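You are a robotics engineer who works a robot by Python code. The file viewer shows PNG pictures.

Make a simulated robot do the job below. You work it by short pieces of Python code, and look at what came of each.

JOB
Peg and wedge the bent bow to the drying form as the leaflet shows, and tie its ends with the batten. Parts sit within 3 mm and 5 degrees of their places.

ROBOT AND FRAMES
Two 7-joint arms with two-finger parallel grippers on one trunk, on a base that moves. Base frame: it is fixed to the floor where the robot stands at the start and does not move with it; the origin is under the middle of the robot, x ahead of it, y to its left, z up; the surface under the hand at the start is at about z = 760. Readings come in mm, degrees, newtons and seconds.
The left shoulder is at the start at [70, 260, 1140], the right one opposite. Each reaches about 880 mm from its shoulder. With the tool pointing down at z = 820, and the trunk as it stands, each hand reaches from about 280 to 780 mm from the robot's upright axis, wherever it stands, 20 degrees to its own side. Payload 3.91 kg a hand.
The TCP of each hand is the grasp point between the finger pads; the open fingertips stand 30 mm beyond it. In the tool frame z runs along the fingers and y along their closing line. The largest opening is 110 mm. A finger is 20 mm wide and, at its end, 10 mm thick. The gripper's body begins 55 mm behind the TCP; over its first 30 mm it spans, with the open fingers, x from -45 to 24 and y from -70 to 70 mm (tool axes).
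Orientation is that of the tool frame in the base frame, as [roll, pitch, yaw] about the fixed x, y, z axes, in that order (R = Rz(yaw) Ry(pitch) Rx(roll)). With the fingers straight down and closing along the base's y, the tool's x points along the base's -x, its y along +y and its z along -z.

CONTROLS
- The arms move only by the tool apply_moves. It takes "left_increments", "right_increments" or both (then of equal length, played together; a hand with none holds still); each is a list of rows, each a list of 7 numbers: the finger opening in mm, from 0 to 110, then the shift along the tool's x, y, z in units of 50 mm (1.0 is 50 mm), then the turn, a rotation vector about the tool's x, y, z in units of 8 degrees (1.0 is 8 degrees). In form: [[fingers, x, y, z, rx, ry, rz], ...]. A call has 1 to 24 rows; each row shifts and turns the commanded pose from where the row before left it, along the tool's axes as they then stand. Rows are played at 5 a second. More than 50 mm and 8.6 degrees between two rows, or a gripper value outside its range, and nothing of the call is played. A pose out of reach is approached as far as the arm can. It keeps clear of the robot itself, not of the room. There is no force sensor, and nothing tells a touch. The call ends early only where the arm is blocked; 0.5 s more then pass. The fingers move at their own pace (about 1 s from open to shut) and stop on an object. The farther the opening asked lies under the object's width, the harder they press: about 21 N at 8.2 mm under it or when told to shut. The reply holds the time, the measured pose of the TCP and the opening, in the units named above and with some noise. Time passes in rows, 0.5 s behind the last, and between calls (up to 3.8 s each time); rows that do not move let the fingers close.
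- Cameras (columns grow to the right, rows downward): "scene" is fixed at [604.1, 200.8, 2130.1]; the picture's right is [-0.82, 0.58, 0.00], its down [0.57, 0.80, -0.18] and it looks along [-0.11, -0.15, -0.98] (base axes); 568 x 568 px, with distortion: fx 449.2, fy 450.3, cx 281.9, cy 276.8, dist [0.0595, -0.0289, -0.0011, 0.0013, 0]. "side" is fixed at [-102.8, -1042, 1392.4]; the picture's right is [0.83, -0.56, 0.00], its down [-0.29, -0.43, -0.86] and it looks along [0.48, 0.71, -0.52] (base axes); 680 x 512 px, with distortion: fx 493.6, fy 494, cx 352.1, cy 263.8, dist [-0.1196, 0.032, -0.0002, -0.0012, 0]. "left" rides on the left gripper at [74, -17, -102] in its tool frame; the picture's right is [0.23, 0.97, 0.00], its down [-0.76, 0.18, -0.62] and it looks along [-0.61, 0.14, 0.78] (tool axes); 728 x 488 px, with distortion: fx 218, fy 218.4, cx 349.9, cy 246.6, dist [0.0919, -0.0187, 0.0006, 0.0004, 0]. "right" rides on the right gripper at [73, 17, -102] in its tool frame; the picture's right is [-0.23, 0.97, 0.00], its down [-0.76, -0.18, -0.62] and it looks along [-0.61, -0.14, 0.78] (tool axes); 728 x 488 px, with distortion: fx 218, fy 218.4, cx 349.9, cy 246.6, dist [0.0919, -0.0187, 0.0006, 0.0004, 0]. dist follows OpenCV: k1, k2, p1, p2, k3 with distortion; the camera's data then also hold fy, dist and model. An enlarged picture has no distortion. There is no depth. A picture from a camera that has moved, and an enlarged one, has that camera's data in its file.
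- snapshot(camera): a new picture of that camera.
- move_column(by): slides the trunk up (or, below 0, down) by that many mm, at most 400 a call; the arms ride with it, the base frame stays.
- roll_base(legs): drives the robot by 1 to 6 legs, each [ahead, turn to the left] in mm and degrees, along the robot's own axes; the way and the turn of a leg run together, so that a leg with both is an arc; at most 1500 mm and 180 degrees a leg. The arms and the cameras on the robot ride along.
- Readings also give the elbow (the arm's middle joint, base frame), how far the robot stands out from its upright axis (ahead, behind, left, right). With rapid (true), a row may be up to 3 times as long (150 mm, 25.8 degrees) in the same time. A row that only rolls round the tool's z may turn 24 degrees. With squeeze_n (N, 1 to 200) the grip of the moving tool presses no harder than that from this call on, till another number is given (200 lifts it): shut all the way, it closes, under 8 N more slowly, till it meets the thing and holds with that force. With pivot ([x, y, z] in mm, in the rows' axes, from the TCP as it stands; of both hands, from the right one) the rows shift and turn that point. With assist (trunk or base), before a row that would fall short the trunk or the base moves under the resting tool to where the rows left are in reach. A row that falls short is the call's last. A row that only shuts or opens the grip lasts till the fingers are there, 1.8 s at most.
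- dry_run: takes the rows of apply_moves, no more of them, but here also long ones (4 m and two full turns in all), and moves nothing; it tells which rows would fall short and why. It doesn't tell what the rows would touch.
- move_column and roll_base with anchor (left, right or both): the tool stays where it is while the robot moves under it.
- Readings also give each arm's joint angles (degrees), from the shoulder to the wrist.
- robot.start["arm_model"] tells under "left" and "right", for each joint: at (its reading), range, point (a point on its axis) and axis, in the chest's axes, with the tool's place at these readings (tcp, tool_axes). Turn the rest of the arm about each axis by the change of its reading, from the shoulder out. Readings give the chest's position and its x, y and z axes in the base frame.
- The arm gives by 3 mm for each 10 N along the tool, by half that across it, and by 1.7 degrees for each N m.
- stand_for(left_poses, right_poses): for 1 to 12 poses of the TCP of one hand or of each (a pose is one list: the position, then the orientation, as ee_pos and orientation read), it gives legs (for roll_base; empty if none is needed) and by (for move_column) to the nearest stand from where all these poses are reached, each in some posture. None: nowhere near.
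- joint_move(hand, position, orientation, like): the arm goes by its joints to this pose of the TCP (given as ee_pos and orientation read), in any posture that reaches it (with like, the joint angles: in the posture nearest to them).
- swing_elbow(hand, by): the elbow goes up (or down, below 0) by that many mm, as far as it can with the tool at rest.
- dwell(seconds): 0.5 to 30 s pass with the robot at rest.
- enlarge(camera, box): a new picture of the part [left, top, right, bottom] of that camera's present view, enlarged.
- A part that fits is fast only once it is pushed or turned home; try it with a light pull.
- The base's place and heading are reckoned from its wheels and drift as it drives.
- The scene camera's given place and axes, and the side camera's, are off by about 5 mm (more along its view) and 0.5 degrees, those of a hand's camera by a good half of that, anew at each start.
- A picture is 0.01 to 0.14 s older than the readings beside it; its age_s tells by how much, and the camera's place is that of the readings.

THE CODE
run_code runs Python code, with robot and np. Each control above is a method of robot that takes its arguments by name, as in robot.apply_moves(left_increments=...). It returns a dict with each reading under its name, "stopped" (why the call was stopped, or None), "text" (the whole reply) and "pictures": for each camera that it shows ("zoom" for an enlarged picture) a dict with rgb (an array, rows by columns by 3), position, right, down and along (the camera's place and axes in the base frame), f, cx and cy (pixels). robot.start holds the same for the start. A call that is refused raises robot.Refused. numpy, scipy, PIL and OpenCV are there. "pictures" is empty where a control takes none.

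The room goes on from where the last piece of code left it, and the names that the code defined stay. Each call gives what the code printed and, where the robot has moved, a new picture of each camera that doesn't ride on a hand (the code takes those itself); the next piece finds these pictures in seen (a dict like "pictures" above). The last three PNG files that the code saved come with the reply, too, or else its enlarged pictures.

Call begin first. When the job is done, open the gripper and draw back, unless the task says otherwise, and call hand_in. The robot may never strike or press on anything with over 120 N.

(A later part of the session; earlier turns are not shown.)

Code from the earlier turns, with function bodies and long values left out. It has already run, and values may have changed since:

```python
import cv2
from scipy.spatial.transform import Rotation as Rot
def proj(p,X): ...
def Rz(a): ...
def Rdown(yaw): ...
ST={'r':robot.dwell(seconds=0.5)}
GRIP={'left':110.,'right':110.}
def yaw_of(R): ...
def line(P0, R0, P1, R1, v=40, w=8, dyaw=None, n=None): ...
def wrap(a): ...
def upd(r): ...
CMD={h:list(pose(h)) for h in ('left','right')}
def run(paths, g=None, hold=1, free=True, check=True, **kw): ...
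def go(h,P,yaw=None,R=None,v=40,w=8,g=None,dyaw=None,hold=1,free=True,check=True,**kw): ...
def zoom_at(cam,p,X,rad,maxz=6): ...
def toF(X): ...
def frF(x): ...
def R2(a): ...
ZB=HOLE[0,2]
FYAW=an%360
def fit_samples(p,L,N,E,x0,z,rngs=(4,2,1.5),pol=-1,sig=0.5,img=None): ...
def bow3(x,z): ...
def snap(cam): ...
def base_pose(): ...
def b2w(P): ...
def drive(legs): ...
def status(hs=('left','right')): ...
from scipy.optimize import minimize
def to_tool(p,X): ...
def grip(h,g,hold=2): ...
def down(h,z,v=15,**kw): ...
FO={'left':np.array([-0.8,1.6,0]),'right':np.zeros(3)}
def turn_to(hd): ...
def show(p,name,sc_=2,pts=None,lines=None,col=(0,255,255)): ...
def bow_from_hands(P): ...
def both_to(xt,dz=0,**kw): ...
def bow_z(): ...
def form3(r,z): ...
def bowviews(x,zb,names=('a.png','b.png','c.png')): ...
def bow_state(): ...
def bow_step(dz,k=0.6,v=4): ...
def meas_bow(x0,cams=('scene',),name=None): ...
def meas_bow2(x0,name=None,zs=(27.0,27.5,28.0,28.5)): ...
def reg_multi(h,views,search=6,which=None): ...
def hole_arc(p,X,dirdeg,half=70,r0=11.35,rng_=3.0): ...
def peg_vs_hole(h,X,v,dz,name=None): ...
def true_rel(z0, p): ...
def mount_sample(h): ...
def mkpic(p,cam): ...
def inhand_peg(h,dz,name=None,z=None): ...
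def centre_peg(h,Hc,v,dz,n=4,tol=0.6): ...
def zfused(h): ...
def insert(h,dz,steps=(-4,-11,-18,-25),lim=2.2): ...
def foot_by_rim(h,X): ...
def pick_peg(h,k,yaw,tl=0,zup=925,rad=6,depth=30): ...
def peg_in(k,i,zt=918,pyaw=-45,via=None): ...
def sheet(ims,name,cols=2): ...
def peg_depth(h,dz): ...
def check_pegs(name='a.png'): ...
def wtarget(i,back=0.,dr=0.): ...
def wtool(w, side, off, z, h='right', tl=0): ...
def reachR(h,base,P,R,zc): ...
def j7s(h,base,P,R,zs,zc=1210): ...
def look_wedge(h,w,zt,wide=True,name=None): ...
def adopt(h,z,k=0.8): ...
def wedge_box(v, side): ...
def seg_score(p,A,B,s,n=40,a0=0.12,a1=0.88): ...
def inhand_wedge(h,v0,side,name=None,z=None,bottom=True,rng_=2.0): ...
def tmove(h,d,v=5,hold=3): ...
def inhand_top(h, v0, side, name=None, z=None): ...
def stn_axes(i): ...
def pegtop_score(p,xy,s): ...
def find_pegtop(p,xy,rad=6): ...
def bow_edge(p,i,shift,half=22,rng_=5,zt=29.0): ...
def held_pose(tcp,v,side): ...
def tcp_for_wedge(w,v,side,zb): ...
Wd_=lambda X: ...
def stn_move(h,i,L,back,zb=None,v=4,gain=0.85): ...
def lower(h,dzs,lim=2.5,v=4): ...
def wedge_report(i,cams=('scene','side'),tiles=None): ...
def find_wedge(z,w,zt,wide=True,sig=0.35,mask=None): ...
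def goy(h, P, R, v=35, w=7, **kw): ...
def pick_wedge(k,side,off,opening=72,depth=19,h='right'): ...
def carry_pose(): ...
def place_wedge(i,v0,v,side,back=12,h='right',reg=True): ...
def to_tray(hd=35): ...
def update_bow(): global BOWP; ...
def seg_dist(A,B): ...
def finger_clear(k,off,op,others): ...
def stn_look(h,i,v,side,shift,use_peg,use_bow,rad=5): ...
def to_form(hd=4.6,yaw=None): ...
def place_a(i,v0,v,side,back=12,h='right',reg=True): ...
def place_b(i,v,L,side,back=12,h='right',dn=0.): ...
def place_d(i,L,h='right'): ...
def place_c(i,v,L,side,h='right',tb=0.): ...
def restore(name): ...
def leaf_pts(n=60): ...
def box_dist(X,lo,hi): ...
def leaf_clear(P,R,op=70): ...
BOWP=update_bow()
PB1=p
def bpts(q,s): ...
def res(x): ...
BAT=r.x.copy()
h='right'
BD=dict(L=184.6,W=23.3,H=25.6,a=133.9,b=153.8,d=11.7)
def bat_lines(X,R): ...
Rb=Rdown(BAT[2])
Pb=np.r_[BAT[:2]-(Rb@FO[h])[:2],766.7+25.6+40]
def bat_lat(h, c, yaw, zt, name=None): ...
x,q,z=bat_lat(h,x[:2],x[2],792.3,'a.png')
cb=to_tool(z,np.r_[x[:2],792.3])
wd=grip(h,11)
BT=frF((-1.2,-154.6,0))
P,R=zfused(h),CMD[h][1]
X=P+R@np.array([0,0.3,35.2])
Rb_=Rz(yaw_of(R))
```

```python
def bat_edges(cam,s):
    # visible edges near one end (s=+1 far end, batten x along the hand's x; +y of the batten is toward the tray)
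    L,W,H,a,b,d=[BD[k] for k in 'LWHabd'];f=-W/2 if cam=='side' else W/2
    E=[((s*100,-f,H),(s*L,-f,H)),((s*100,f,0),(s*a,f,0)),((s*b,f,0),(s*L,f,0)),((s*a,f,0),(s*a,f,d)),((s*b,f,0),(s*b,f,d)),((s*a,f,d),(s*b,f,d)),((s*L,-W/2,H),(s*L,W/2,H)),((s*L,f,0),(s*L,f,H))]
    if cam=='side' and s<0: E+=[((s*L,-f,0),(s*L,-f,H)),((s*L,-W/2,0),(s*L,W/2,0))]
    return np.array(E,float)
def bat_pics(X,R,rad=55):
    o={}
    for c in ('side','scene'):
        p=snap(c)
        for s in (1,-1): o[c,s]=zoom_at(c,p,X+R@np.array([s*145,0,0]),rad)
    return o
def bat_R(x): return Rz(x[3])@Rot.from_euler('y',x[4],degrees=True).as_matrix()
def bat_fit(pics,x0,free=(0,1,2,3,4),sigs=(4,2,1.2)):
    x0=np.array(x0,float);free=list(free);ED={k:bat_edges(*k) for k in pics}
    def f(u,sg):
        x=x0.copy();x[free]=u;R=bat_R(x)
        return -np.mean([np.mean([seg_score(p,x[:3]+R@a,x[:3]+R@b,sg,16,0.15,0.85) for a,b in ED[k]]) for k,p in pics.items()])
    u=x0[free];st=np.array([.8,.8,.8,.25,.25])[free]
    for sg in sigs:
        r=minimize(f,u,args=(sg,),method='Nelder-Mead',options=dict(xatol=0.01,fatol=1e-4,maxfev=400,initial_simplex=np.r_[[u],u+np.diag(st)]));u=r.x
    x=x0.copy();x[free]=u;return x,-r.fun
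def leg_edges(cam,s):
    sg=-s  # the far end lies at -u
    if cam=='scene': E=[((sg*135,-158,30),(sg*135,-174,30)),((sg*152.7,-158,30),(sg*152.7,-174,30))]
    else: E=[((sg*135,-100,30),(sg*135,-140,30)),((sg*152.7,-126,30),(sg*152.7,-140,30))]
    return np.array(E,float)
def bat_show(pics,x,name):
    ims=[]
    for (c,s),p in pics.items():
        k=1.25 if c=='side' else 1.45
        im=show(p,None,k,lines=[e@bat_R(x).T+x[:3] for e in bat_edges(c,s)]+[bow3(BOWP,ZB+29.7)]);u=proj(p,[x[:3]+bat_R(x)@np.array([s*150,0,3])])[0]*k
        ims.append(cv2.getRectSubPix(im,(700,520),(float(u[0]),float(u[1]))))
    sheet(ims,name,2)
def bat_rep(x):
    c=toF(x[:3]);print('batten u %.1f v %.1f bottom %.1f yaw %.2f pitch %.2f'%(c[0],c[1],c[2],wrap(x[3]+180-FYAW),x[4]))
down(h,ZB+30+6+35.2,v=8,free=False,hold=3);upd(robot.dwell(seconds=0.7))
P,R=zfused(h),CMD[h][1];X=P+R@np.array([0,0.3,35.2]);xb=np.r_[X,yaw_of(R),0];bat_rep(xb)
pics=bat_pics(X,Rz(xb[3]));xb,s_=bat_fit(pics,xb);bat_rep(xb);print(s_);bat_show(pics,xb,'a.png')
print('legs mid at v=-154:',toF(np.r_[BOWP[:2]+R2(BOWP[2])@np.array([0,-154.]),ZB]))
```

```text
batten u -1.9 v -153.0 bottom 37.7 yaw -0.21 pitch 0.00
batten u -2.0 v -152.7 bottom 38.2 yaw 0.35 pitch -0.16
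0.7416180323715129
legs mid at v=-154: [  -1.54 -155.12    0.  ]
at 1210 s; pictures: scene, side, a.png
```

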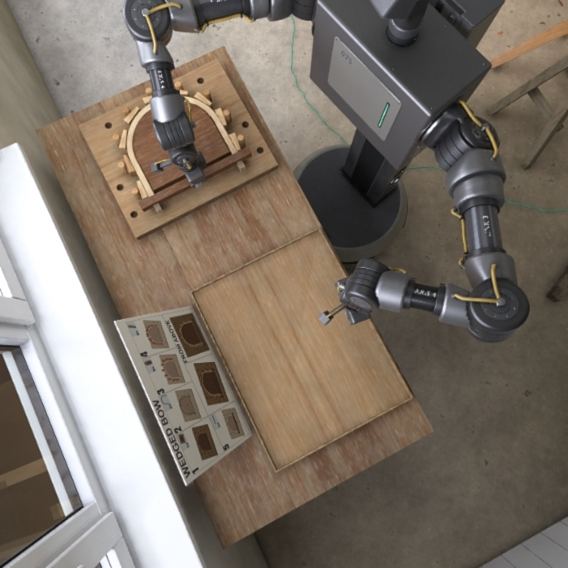

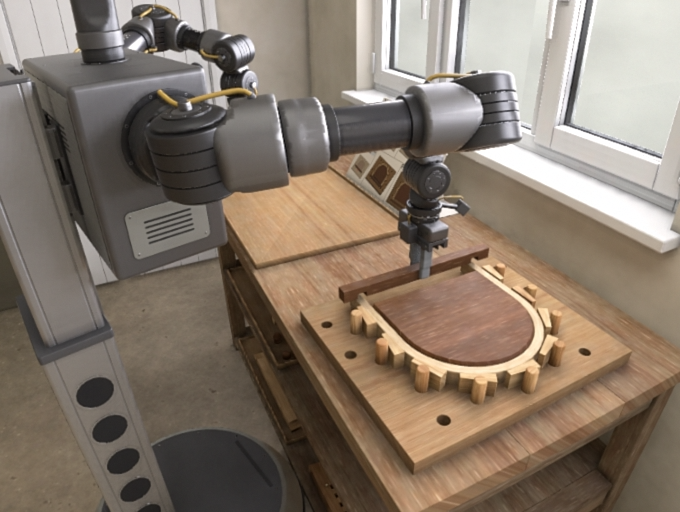

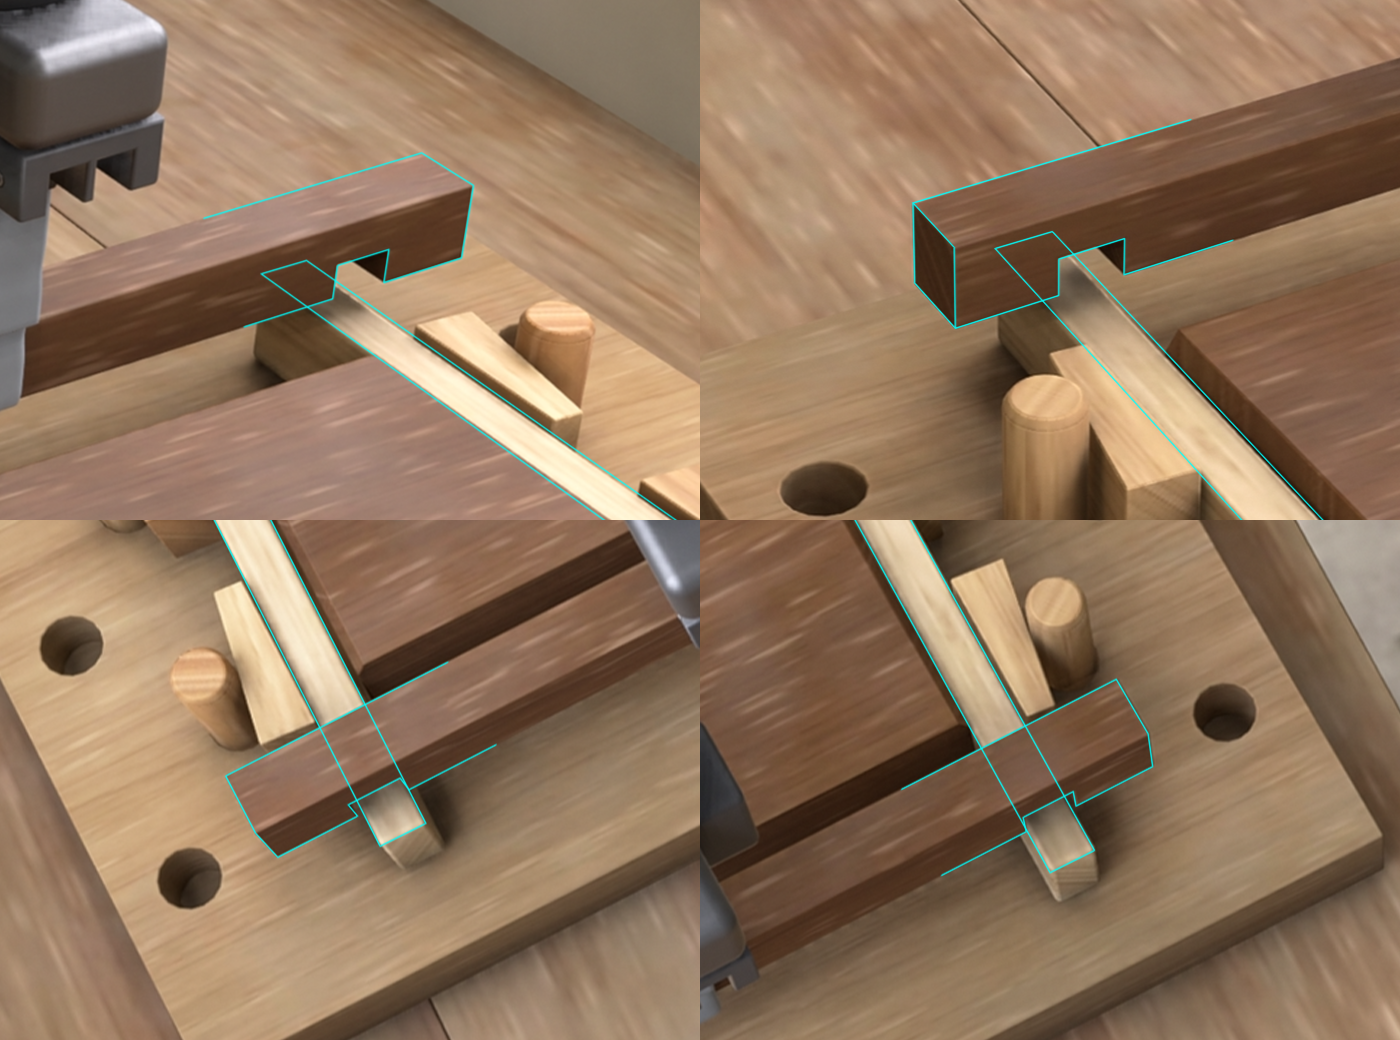

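```python
def legs_u(pics):
    o={}
    for (c,s),p in pics.items():
        if c!='scene': continue
        E=leg_edges(c,s);E=np.r_[E,E*[1,0,1]+np.array([[(0,-80,0),(0,-100,0)]]*2)];E[:2,0,1]=-164
        us=np.arange(-4,2,0.1);sc_=[np.mean([seg_score(p,frF(a+[u+(0 if a[1]<-120 else 0.6),0,-0.3]),frF(b+[u+(0 if a[1]<-120 else 0.6),0,-0.3]),1.5,16) for a,b in E]) for u in us]
        o[s]=round(float(us[int(np.argmax(sc_))]),2)
    return o
def bat_meas(xb,name='a.png'):
    upd(robot.dwell(seconds=0.6));pics=bat_pics(xb[:3],Rz(xb[3]));x,s_=bat_fit(pics,xb);bat_rep(x);bat_show(pics,x,name)
    xs,s2=bat_fit({k:p for k,p in pics.items() if k[0]=='scene'},x,free=(0,1,3),sigs=(2,1.2));print('  scene only:',end=' ');bat_rep(xs);print('  score %.2f %.2f'%(s_,s2),'legs u',legs_u(pics));return x,xs,pics
def bat_move(xb,u,v_,zb,yaw,gain=1.0,vel=3):
    T=frF((u,v_,zb));d=T-xb[:3];d[:2]*=gain;da=gain*wrap(FYAW-180+yaw-xb[3]);P,R=CMD[h]
    run({h:line(P,R,P+d,Rz(da)@R,v=vel)},hold=3,free=False,check=False);x=xb.copy();x[:3]+=d;x[3]+=da;return x
print(legs_u(pics))
xb=bat_move(xb,-1.5,-154.6,33,-0.25)
xb,xs,pics=bat_meas(xb)
```

```text
{1: -2.1, -1: -1.7}
batten u -1.4 v -154.6 bottom 32.3 yaw -0.37 pitch 0.06
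  scene only: batten u -1.7 v -154.6 bottom 32.3 yaw -0.38 pitch 0.06
  score 0.72 0.69 legs u {1: -2.1, -1: -1.8}
at 1212 s; pictures: scene, side, a.png
```

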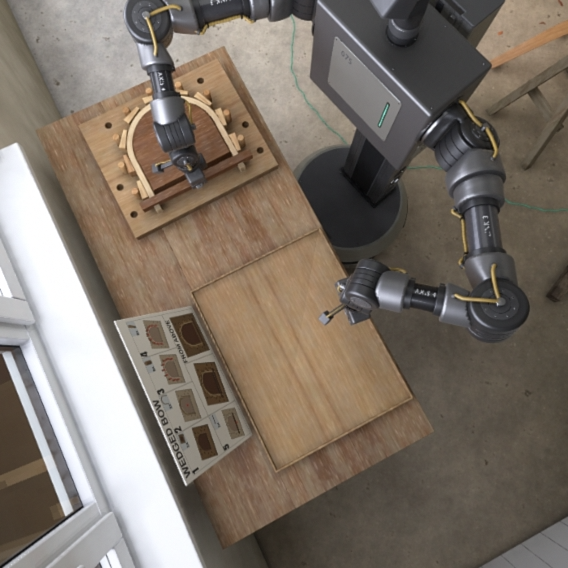

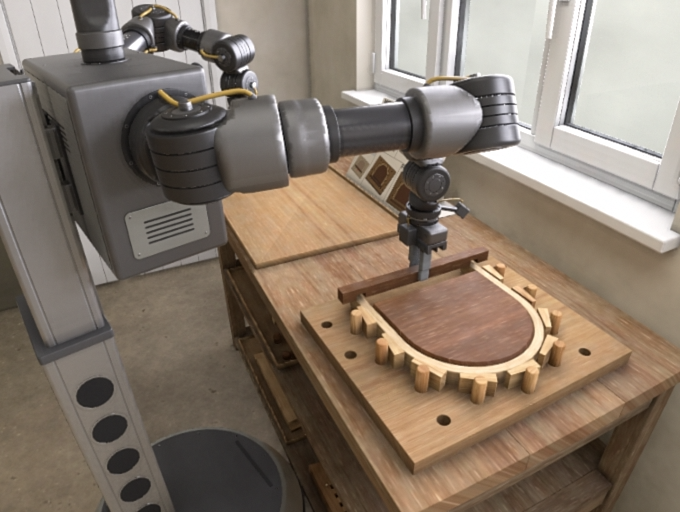

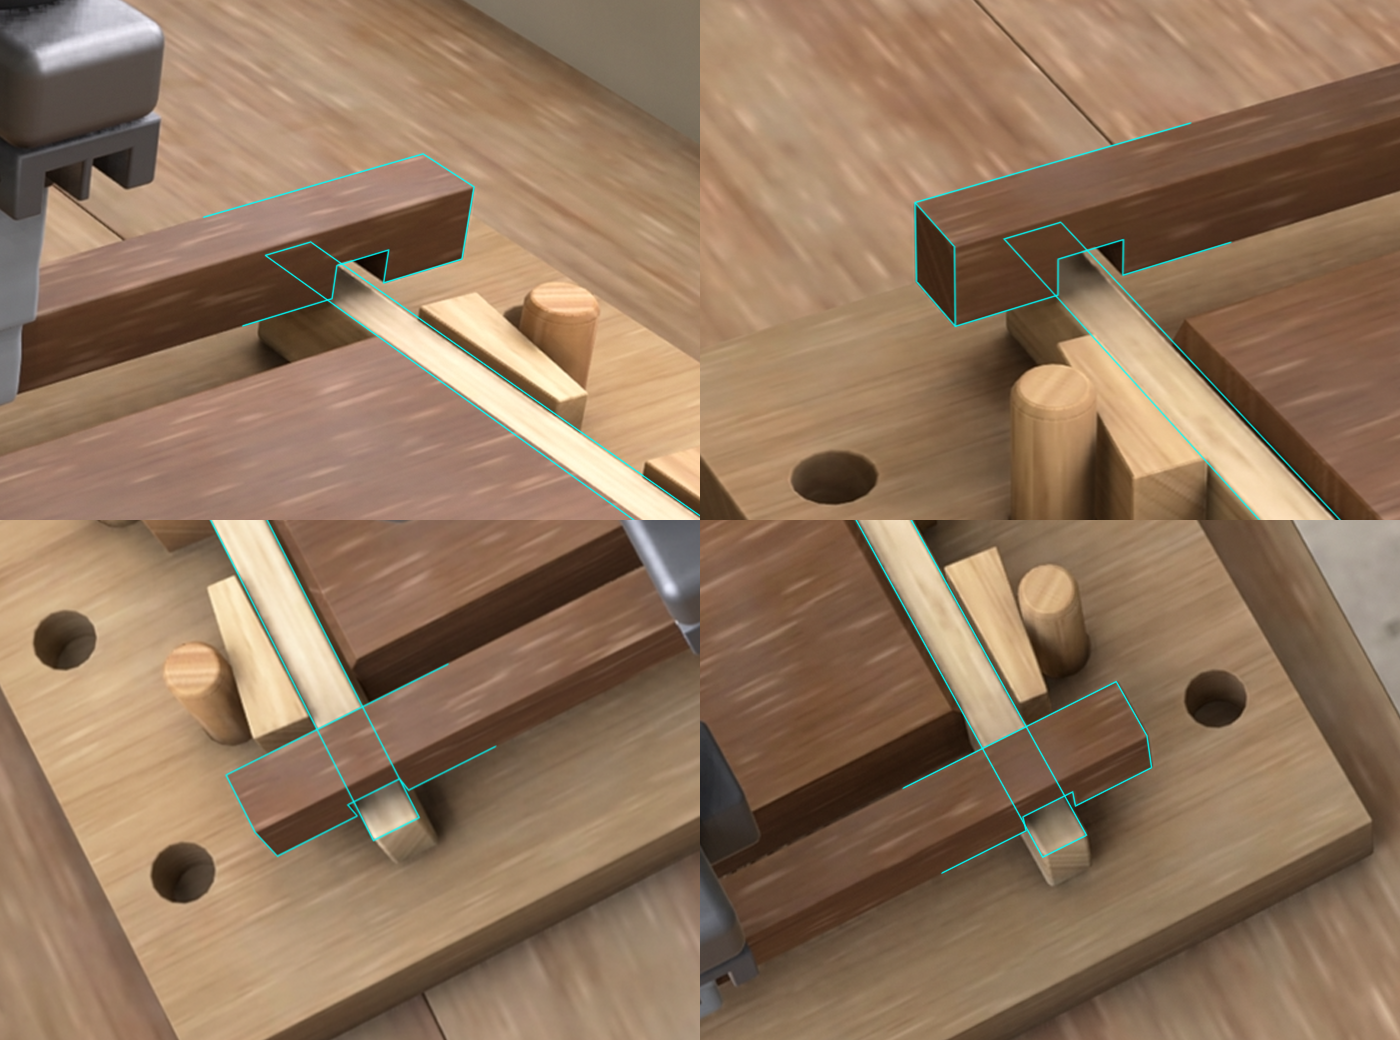

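```python
lower(h,(-3.5,-3.5),lim=3,v=2);xb[2]-=7
xb,xs,pics=bat_meas(xb)
```

```text
lag [-0.   -1.97  0.74]
   lag [ 0.68 -1.94  1.14]
batten u -1.3 v -154.2 bottom 25.5 yaw -0.36 pitch 0.07
  scene only: batten u -1.0 v -154.2 bottom 25.5 yaw -0.34 pitch 0.07
  score 0.70 0.67 legs u {1: -2.0, -1: -1.7}
at 1214 s; pictures: scene, side, a.png
```

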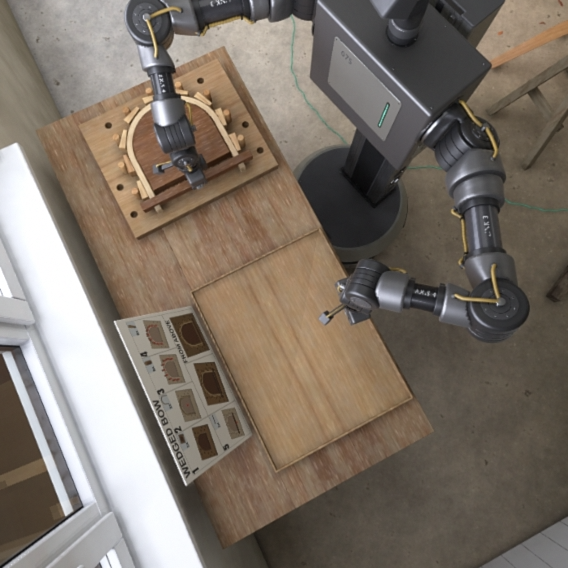

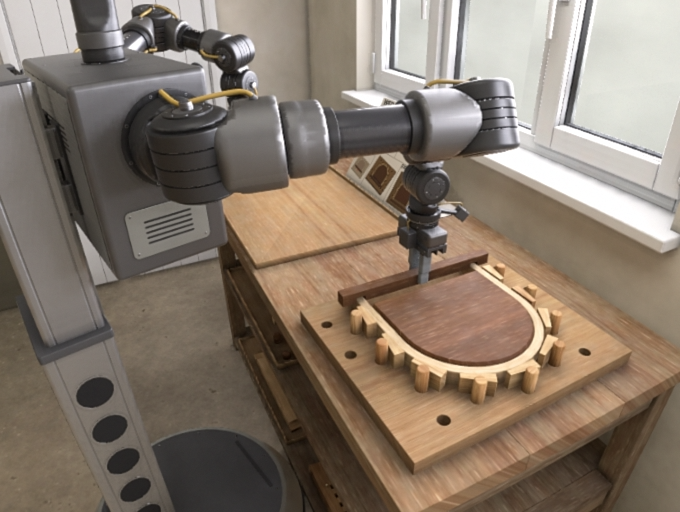

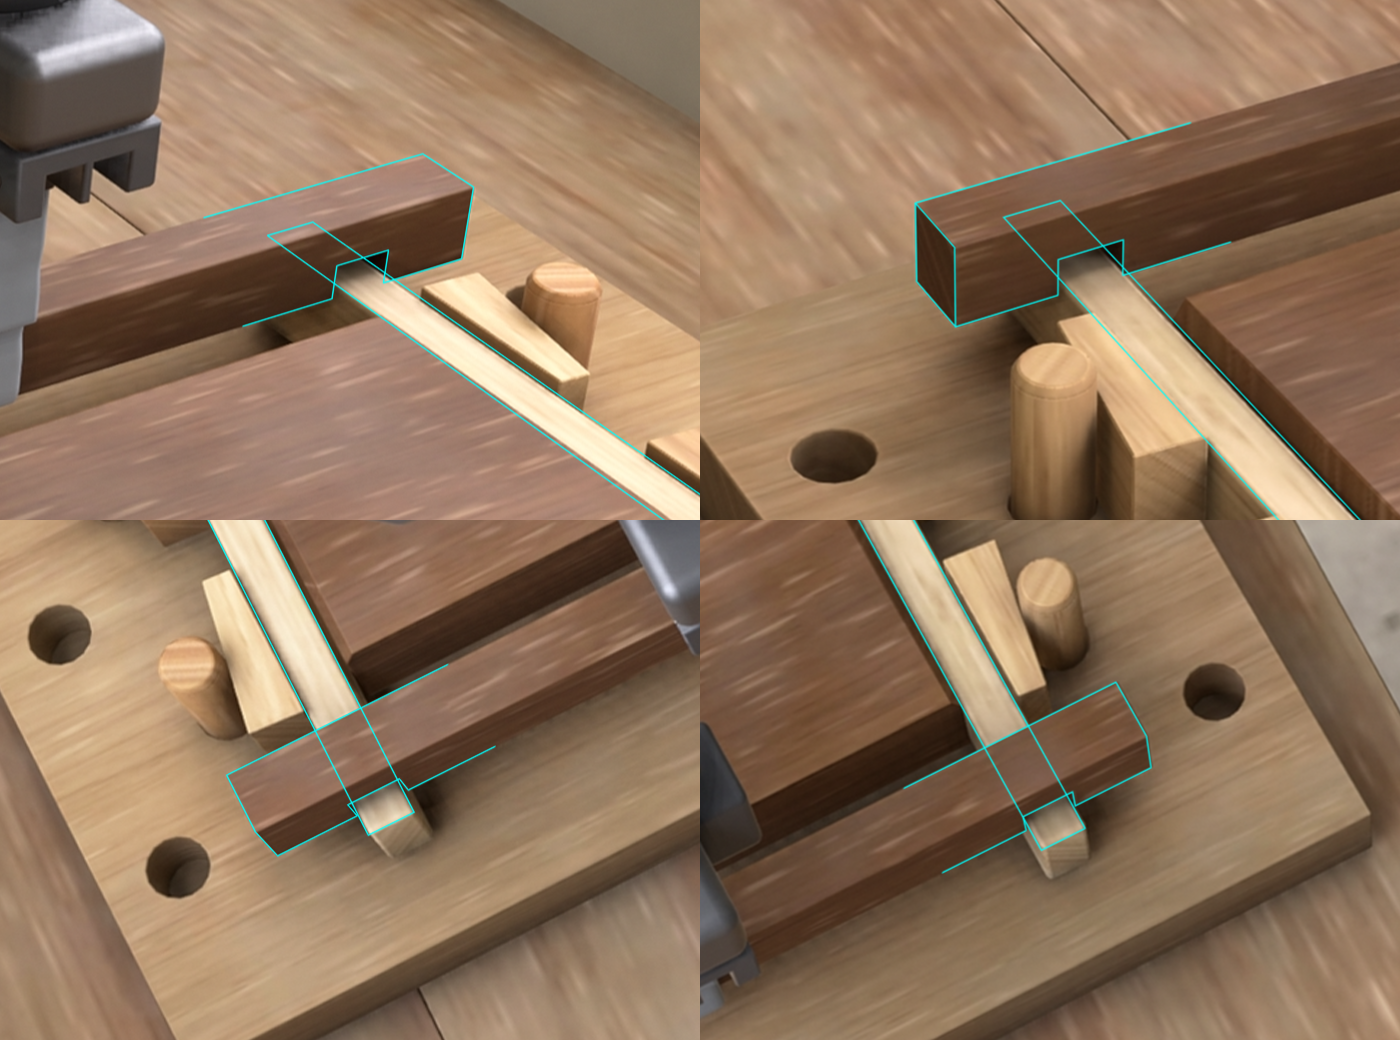

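```python
lower(h,(-4,-3.2),lim=4,v=2);xb[2]-=7
xb,xs,pics=bat_meas(xb)
lower(h,(-2.5,),lim=6,v=1.5)
xb,xs,pics=bat_meas(xb)
```

```text
lag [ 0.22 -1.56  0.46]
   lag [-0.33 -1.83  1.12]
batten u -1.5 v -154.8 bottom 17.9 yaw -0.33 pitch -0.03
  scene only: batten u -1.3 v -154.9 bottom 17.9 yaw -0.32 pitch -0.03
  score 0.68 0.73 legs u {1: -1.9, -1: -1.7}
   lag [-0.21 -1.84  3.53]
batten u -1.6 v -154.8 bottom 17.7 yaw -0.33 pitch -0.03
  scene only: batten u -1.6 v -154.8 bottom 17.7 yaw -0.33 pitch -0.03
  score 0.68 0.72 legs u {1: -1.9, -1: -1.7}
at 1218 s; pictures: scene, side, a.png
```

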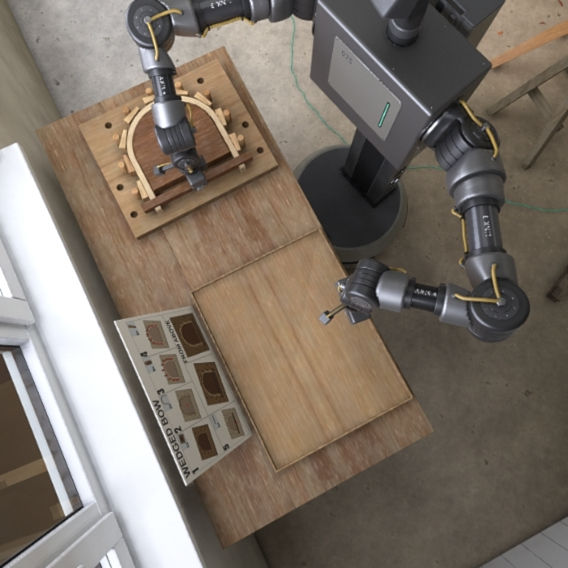

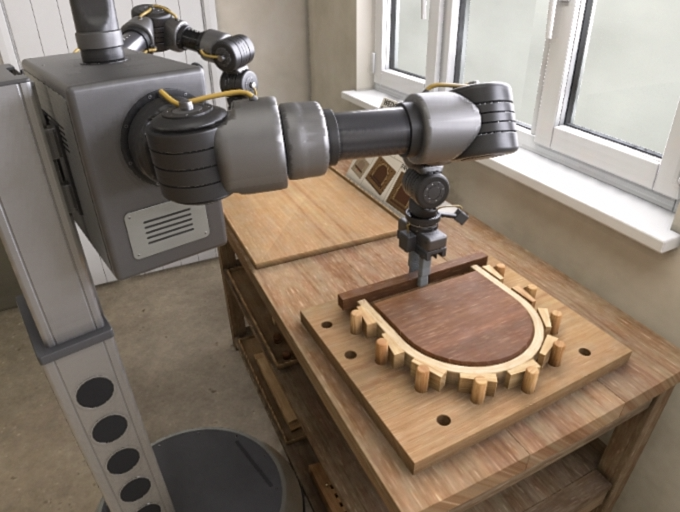

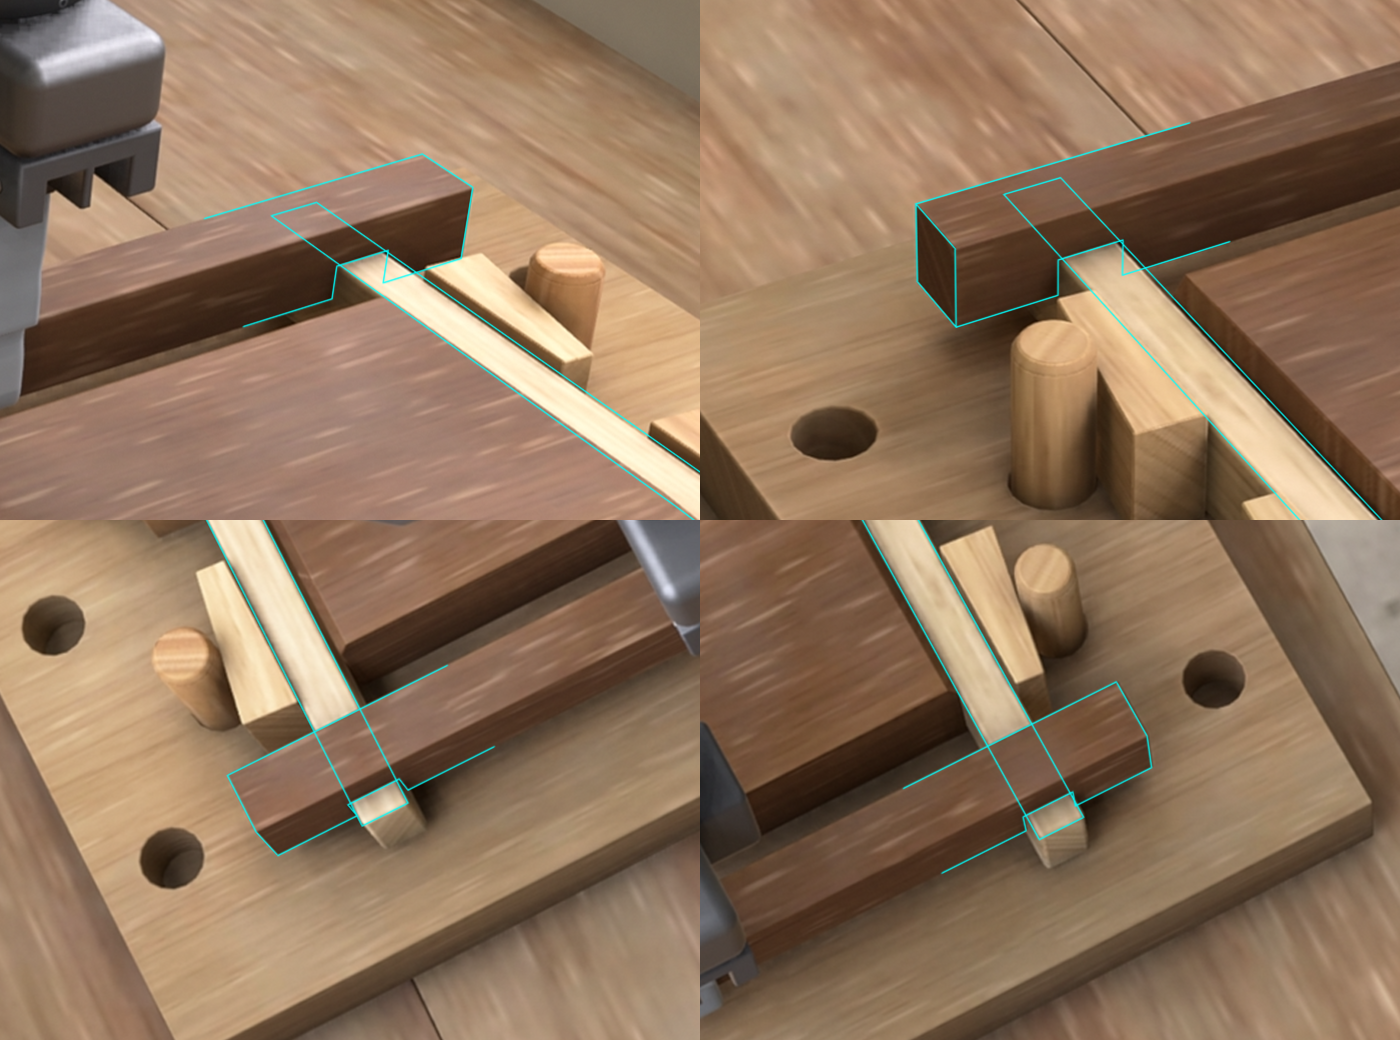

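```python
P,R=CMD[h];run({h:line(P,R,P+[0,0,2.3],R,v=1.5)},hold=2,free=False,check=False)
xb,xs,pics=bat_meas(xb)
P,R=CMD[h];d=frF((-0.2,-154.4,0))-xb[:3];d[2]=0;print(d)
run({h:line(P,R,P+d,R,v=0.6)},hold=3,free=False,check=False);xb[:3]+=0.7*d
xb,xs,pics=bat_meas(xb)
```

```text
batten u -1.7 v -154.8 bottom 18.1 yaw -0.35 pitch 0.07
  scene only: batten u -1.6 v -154.9 bottom 18.1 yaw -0.34 pitch 0.07
  score 0.68 0.73 legs u {1: -1.9, -1: -1.7}
[-1.49 -0.26  0.  ]
batten u -0.1 v -154.2 bottom 18.1 yaw -0.35 pitch -0.01
  scene only: batten u -0.0 v -154.2 bottom 18.1 yaw -0.38 pitch -0.01
  score 0.66 0.72 legs u {1: -0.8, -1: -1.3}
at 1221 s; pictures: scene, side, a.png
```

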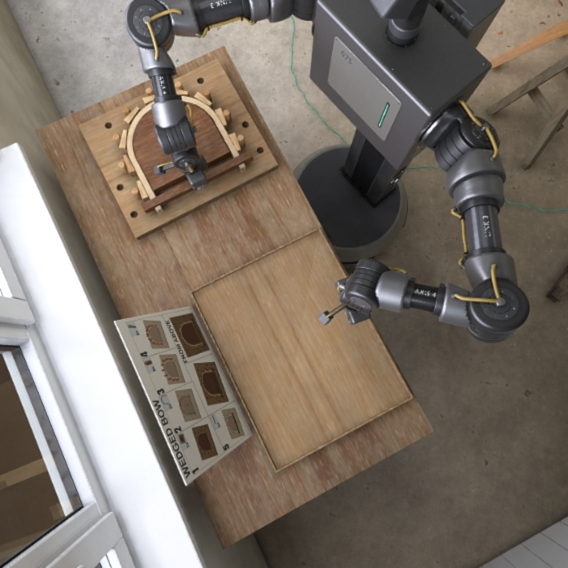

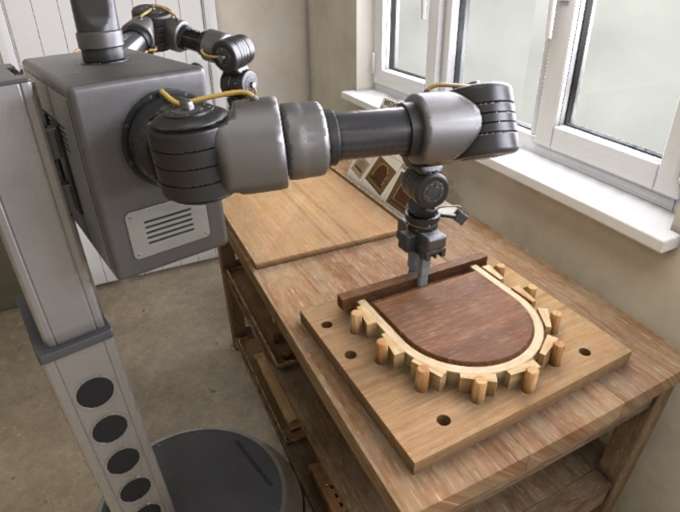

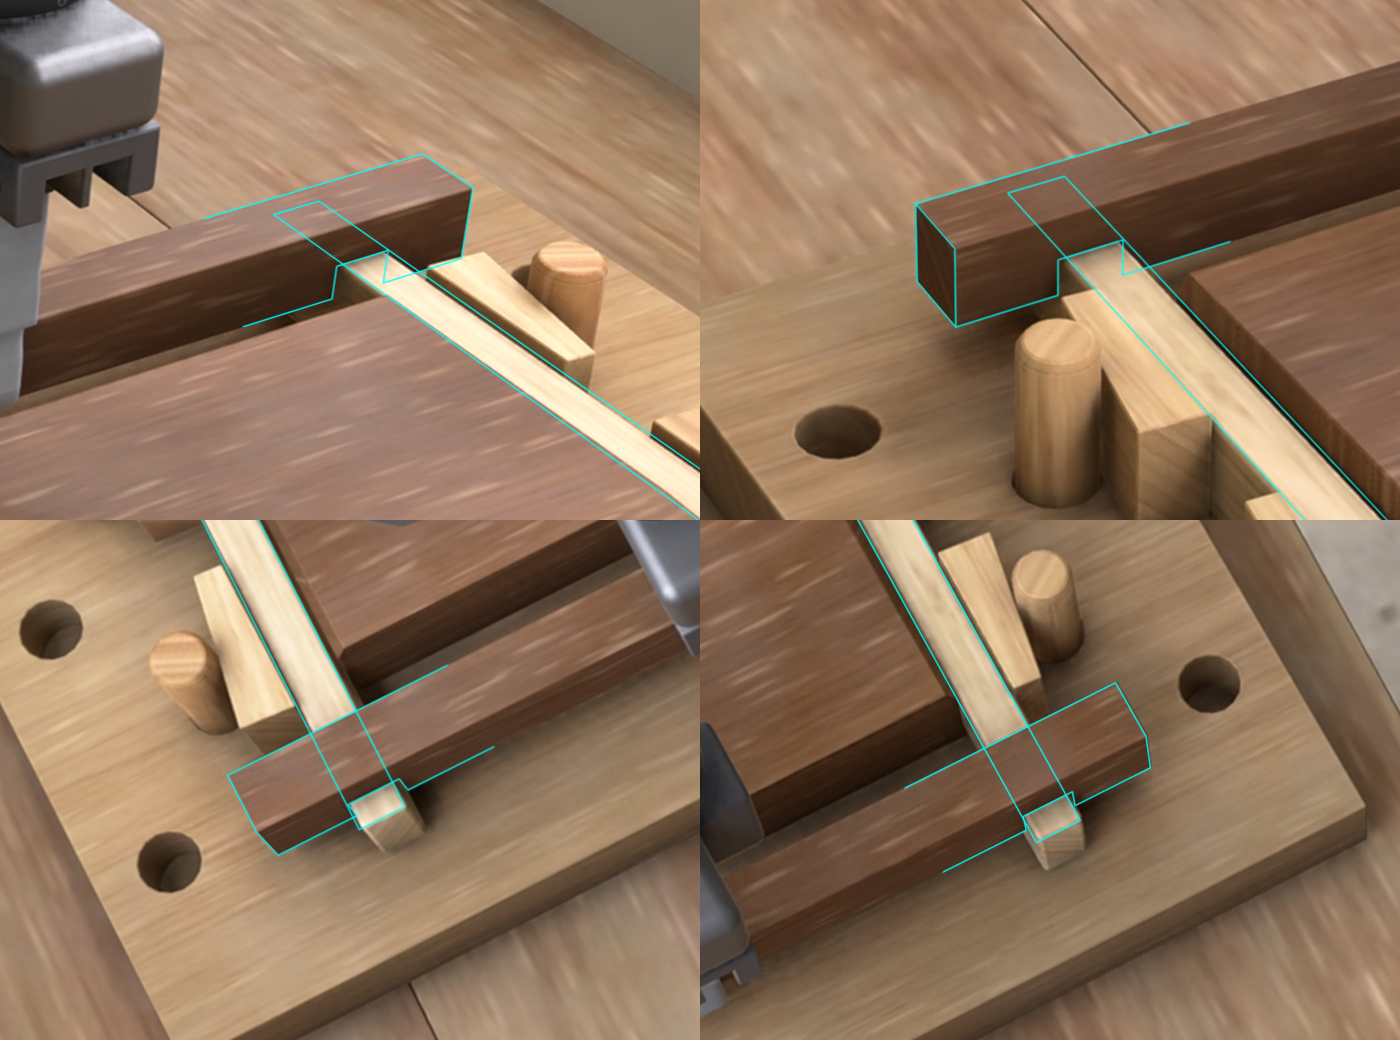

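```python
lower(h,(-2.0,),lim=6,v=1.5);P,R=CMD[h];run({h:line(P,R,P+[0,0,1.2],R,v=1.5)},hold=2,free=False,check=False)
grip(h,34,2);upd(robot.dwell(seconds=0.5))
down(h,CMD[h][0][2]+30,v=6,free=False);down(h,930,v=15)
go(h,(470,-200,950),yaw=0,g=60,v=25);status()
turn_to(45);status()
xb,xs,pics=bat_meas(xb,'c.png')
BOWP=update_bow()
for i in range(9): wedge_report(i)
check_pegs()
z=zoom_at('scene',snap('scene'),frF((0,-10,29)),250);show(z,'b.png',1.7)
```

```text
lag [ 0.84 -1.22  3.59]
left [390.67 183.89 960.5 ] [179.7    0.1  -15.02] w 27.9 q [112.0, 50.9, -117.6, 119.3, -74.3, 7.2, -44.2]
right [ 469.8 -200.2  950.6] [-180.      0.2    -0.02] w 59.5 q [105.2, 4.0, -110.5, 96.8, -69.0, 13.0, 7.5]
base [ -27.09 -205.99    5.15] chest z 1200.9 t 1230.2
base [ -27.19 -205.79   43.6 ] [-21.8, -209.8, 43.7]
left [ 55.73 357.53 961.3 ] [179.7    0.1   23.28] w 27.9 q [112.0, 50.9, -117.5, 119.3, -74.4, 7.2, -44.3]
right [358.57 108.45 950.7 ] [180.     0.1   38.58] w 59.5 q [105.2, 4.0, -110.5, 96.6, -69.0, 13.0, 7.4]
base [ -27.19 -205.79   43.6 ] chest z 1200.9 t 1233.2
batten u 0.3 v -154.2 bottom 17.7 yaw -0.29 pitch -0.02
  scene only: batten u 0.2 v -154.1 bottom 17.7 yaw -0.29 pitch -0.02
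  score 0.58 0.55 legs u {1: -0.7, -1: -1.3}
bow [ 0.26 -1.06] -0.38 0.92
  wedge 0 scene t -0.8 n -0.4 a -0.2 {'grow': np.float64(0.09), 'inl': np.float64(1.0), 'per': [-0.07, 0.05, -0.04, 0.01]}
  wedge 0 side t -0.2 n -0.9 a 0.0 {'grow': np.float64(0.07), 'inl': np.float64(0.55), 'per': [0.0, 0.25, -0.0, 0.01]}
  wedge 1 scene t -0.8 n 0.1 a 0.7 {'grow': np.float64(0.07), 'inl': np.float64(1.0), 'per': [-0.08, 0.07, -0.07, 0.03]}
  wedge 1 side t -0.1 n -0.5 a 0.8 {'grow': np.float64(-0.01), 'inl': np.float64(0.59), 'per': [0.07, 1.21, 0.07, -0.0]}
  wedge 2 scene t -0.7 n -0.4 a 0.1 {'grow': np.float64(0.09), 'inl': np.float64(1.0), 'per': [-0.12, 0.01, -0.07, 0.06]}
  wedge 2 side t -0.6 n -1.5 a 0.5 {'grow': np.float64(0.04), 'inl': np.float64(0.52), 'per': [0.03, 1.16, -0.03, 0.01]}
  wedge 3 scene t -0.3 n 1.0 a -0.0 {'grow': np.float64(0.06), 'inl': np.float64(1.0), 'per': [-0.09, 0.04, -0.06, 0.03]}
  wedge 3 side t -0.6 n 0.2 a -0.2 {'grow': np.float64(-0.02), 'inl': np.float64(0.64), 'per': [0.02, -0.73, -0.01, -0.04]}
  wedge 4 scene t 0.8 n 0.8 a -0.2 {'grow': np.float64(0.04), 'inl': np.float64(1.0), 'per': [-0.14, 0.06, -0.09, 0.05]}
  wedge 4 side t -0.2 n -0.0 a -0.1 {'grow': np.float64(-0.06), 'inl': np.float64(0.86), 'per': [-0.09, 0.03, -0.04, 0.07]}
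  wedge 5 scene t 0.3 n 1.0 a 0.2 {'grow': np.float64(0.06), 'inl': np.float64(1.0), 'per': [-0.11, 0.04, -0.09, 0.05]}
  wedge 5 side t -0.8 n 0.8 a 0.1 {'grow': np.float64(0.07), 'inl': np.float64(0.91), 'per': [-0.11, 0.01, -0.06, 0.08]}
  wedge 6 scene t -0.4 n -0.7 a -0.0 {'grow': np.float64(0.07), 'inl': np.float64(1.0), 'per': [-0.03, 0.02, -0.09, 0.02]}
  wedge 6 side t -1.4 n -0.3 a 0.1 {'grow': np.float64(0.05), 'inl': np.float64(1.0), 'per': [-0.02, 0.04, -0.06, 0.01]}
  wedge 7 scene t 0.8 n 0.5 a -0.1 {'grow': np.float64(0.03), 'inl': np.float64(0.98), 'per': [-0.01, 0.01, 0.02, 0.02]}
  wedge 7 side t 0.1 n 1.2 a 0.3 {'grow': np.float64(-0.05), 'inl': np.float64(0.88), 'per': [-0.08, 0.01, -0.05, -0.01]}
  wedge 8 scene t 0.8 n 0.6 a 0.0 {'grow': np.float64(0.04), 'inl': np.float64(1.0), 'per': [-0.04, 0.01, -0.04, 0.01]}
  wedge 8 side t 0.2 n 1.1 a 0.4 {'grow': np.float64(0.06), 'inl': np.float64(0.98), 'per': [0.06, -0.01, 0.0, -0.0]}
peg 0 top off (u,v) [-0.19  0.3 ] height 45.1 1.16
peg 1 top off (u,v) [-0.15  0.22] height 45.1 1.23
peg 2 top off (u,v) [0.48 0.41] height 45.5 1.17
peg 3 top off (u,v) [0.57 0.43] height 45.7 1.14
peg 4 top off (u,v) [0.54 0.65] height 45.5 1.2
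peg 5 top off (u,v) [-0.25  0.72] height 45.6 0.98
peg 6 top off (u,v) [ 0.46 -0.09] height 45.2 1.01
peg 7 top off (u,v) [-0.86 -0.  ] height 44.9 1.03
peg 8 top off (u,v) [-0.54 -0.06] height 44.8 1.05
at 1234 s; pictures: scene, side, c.png, a.png, b.png
```

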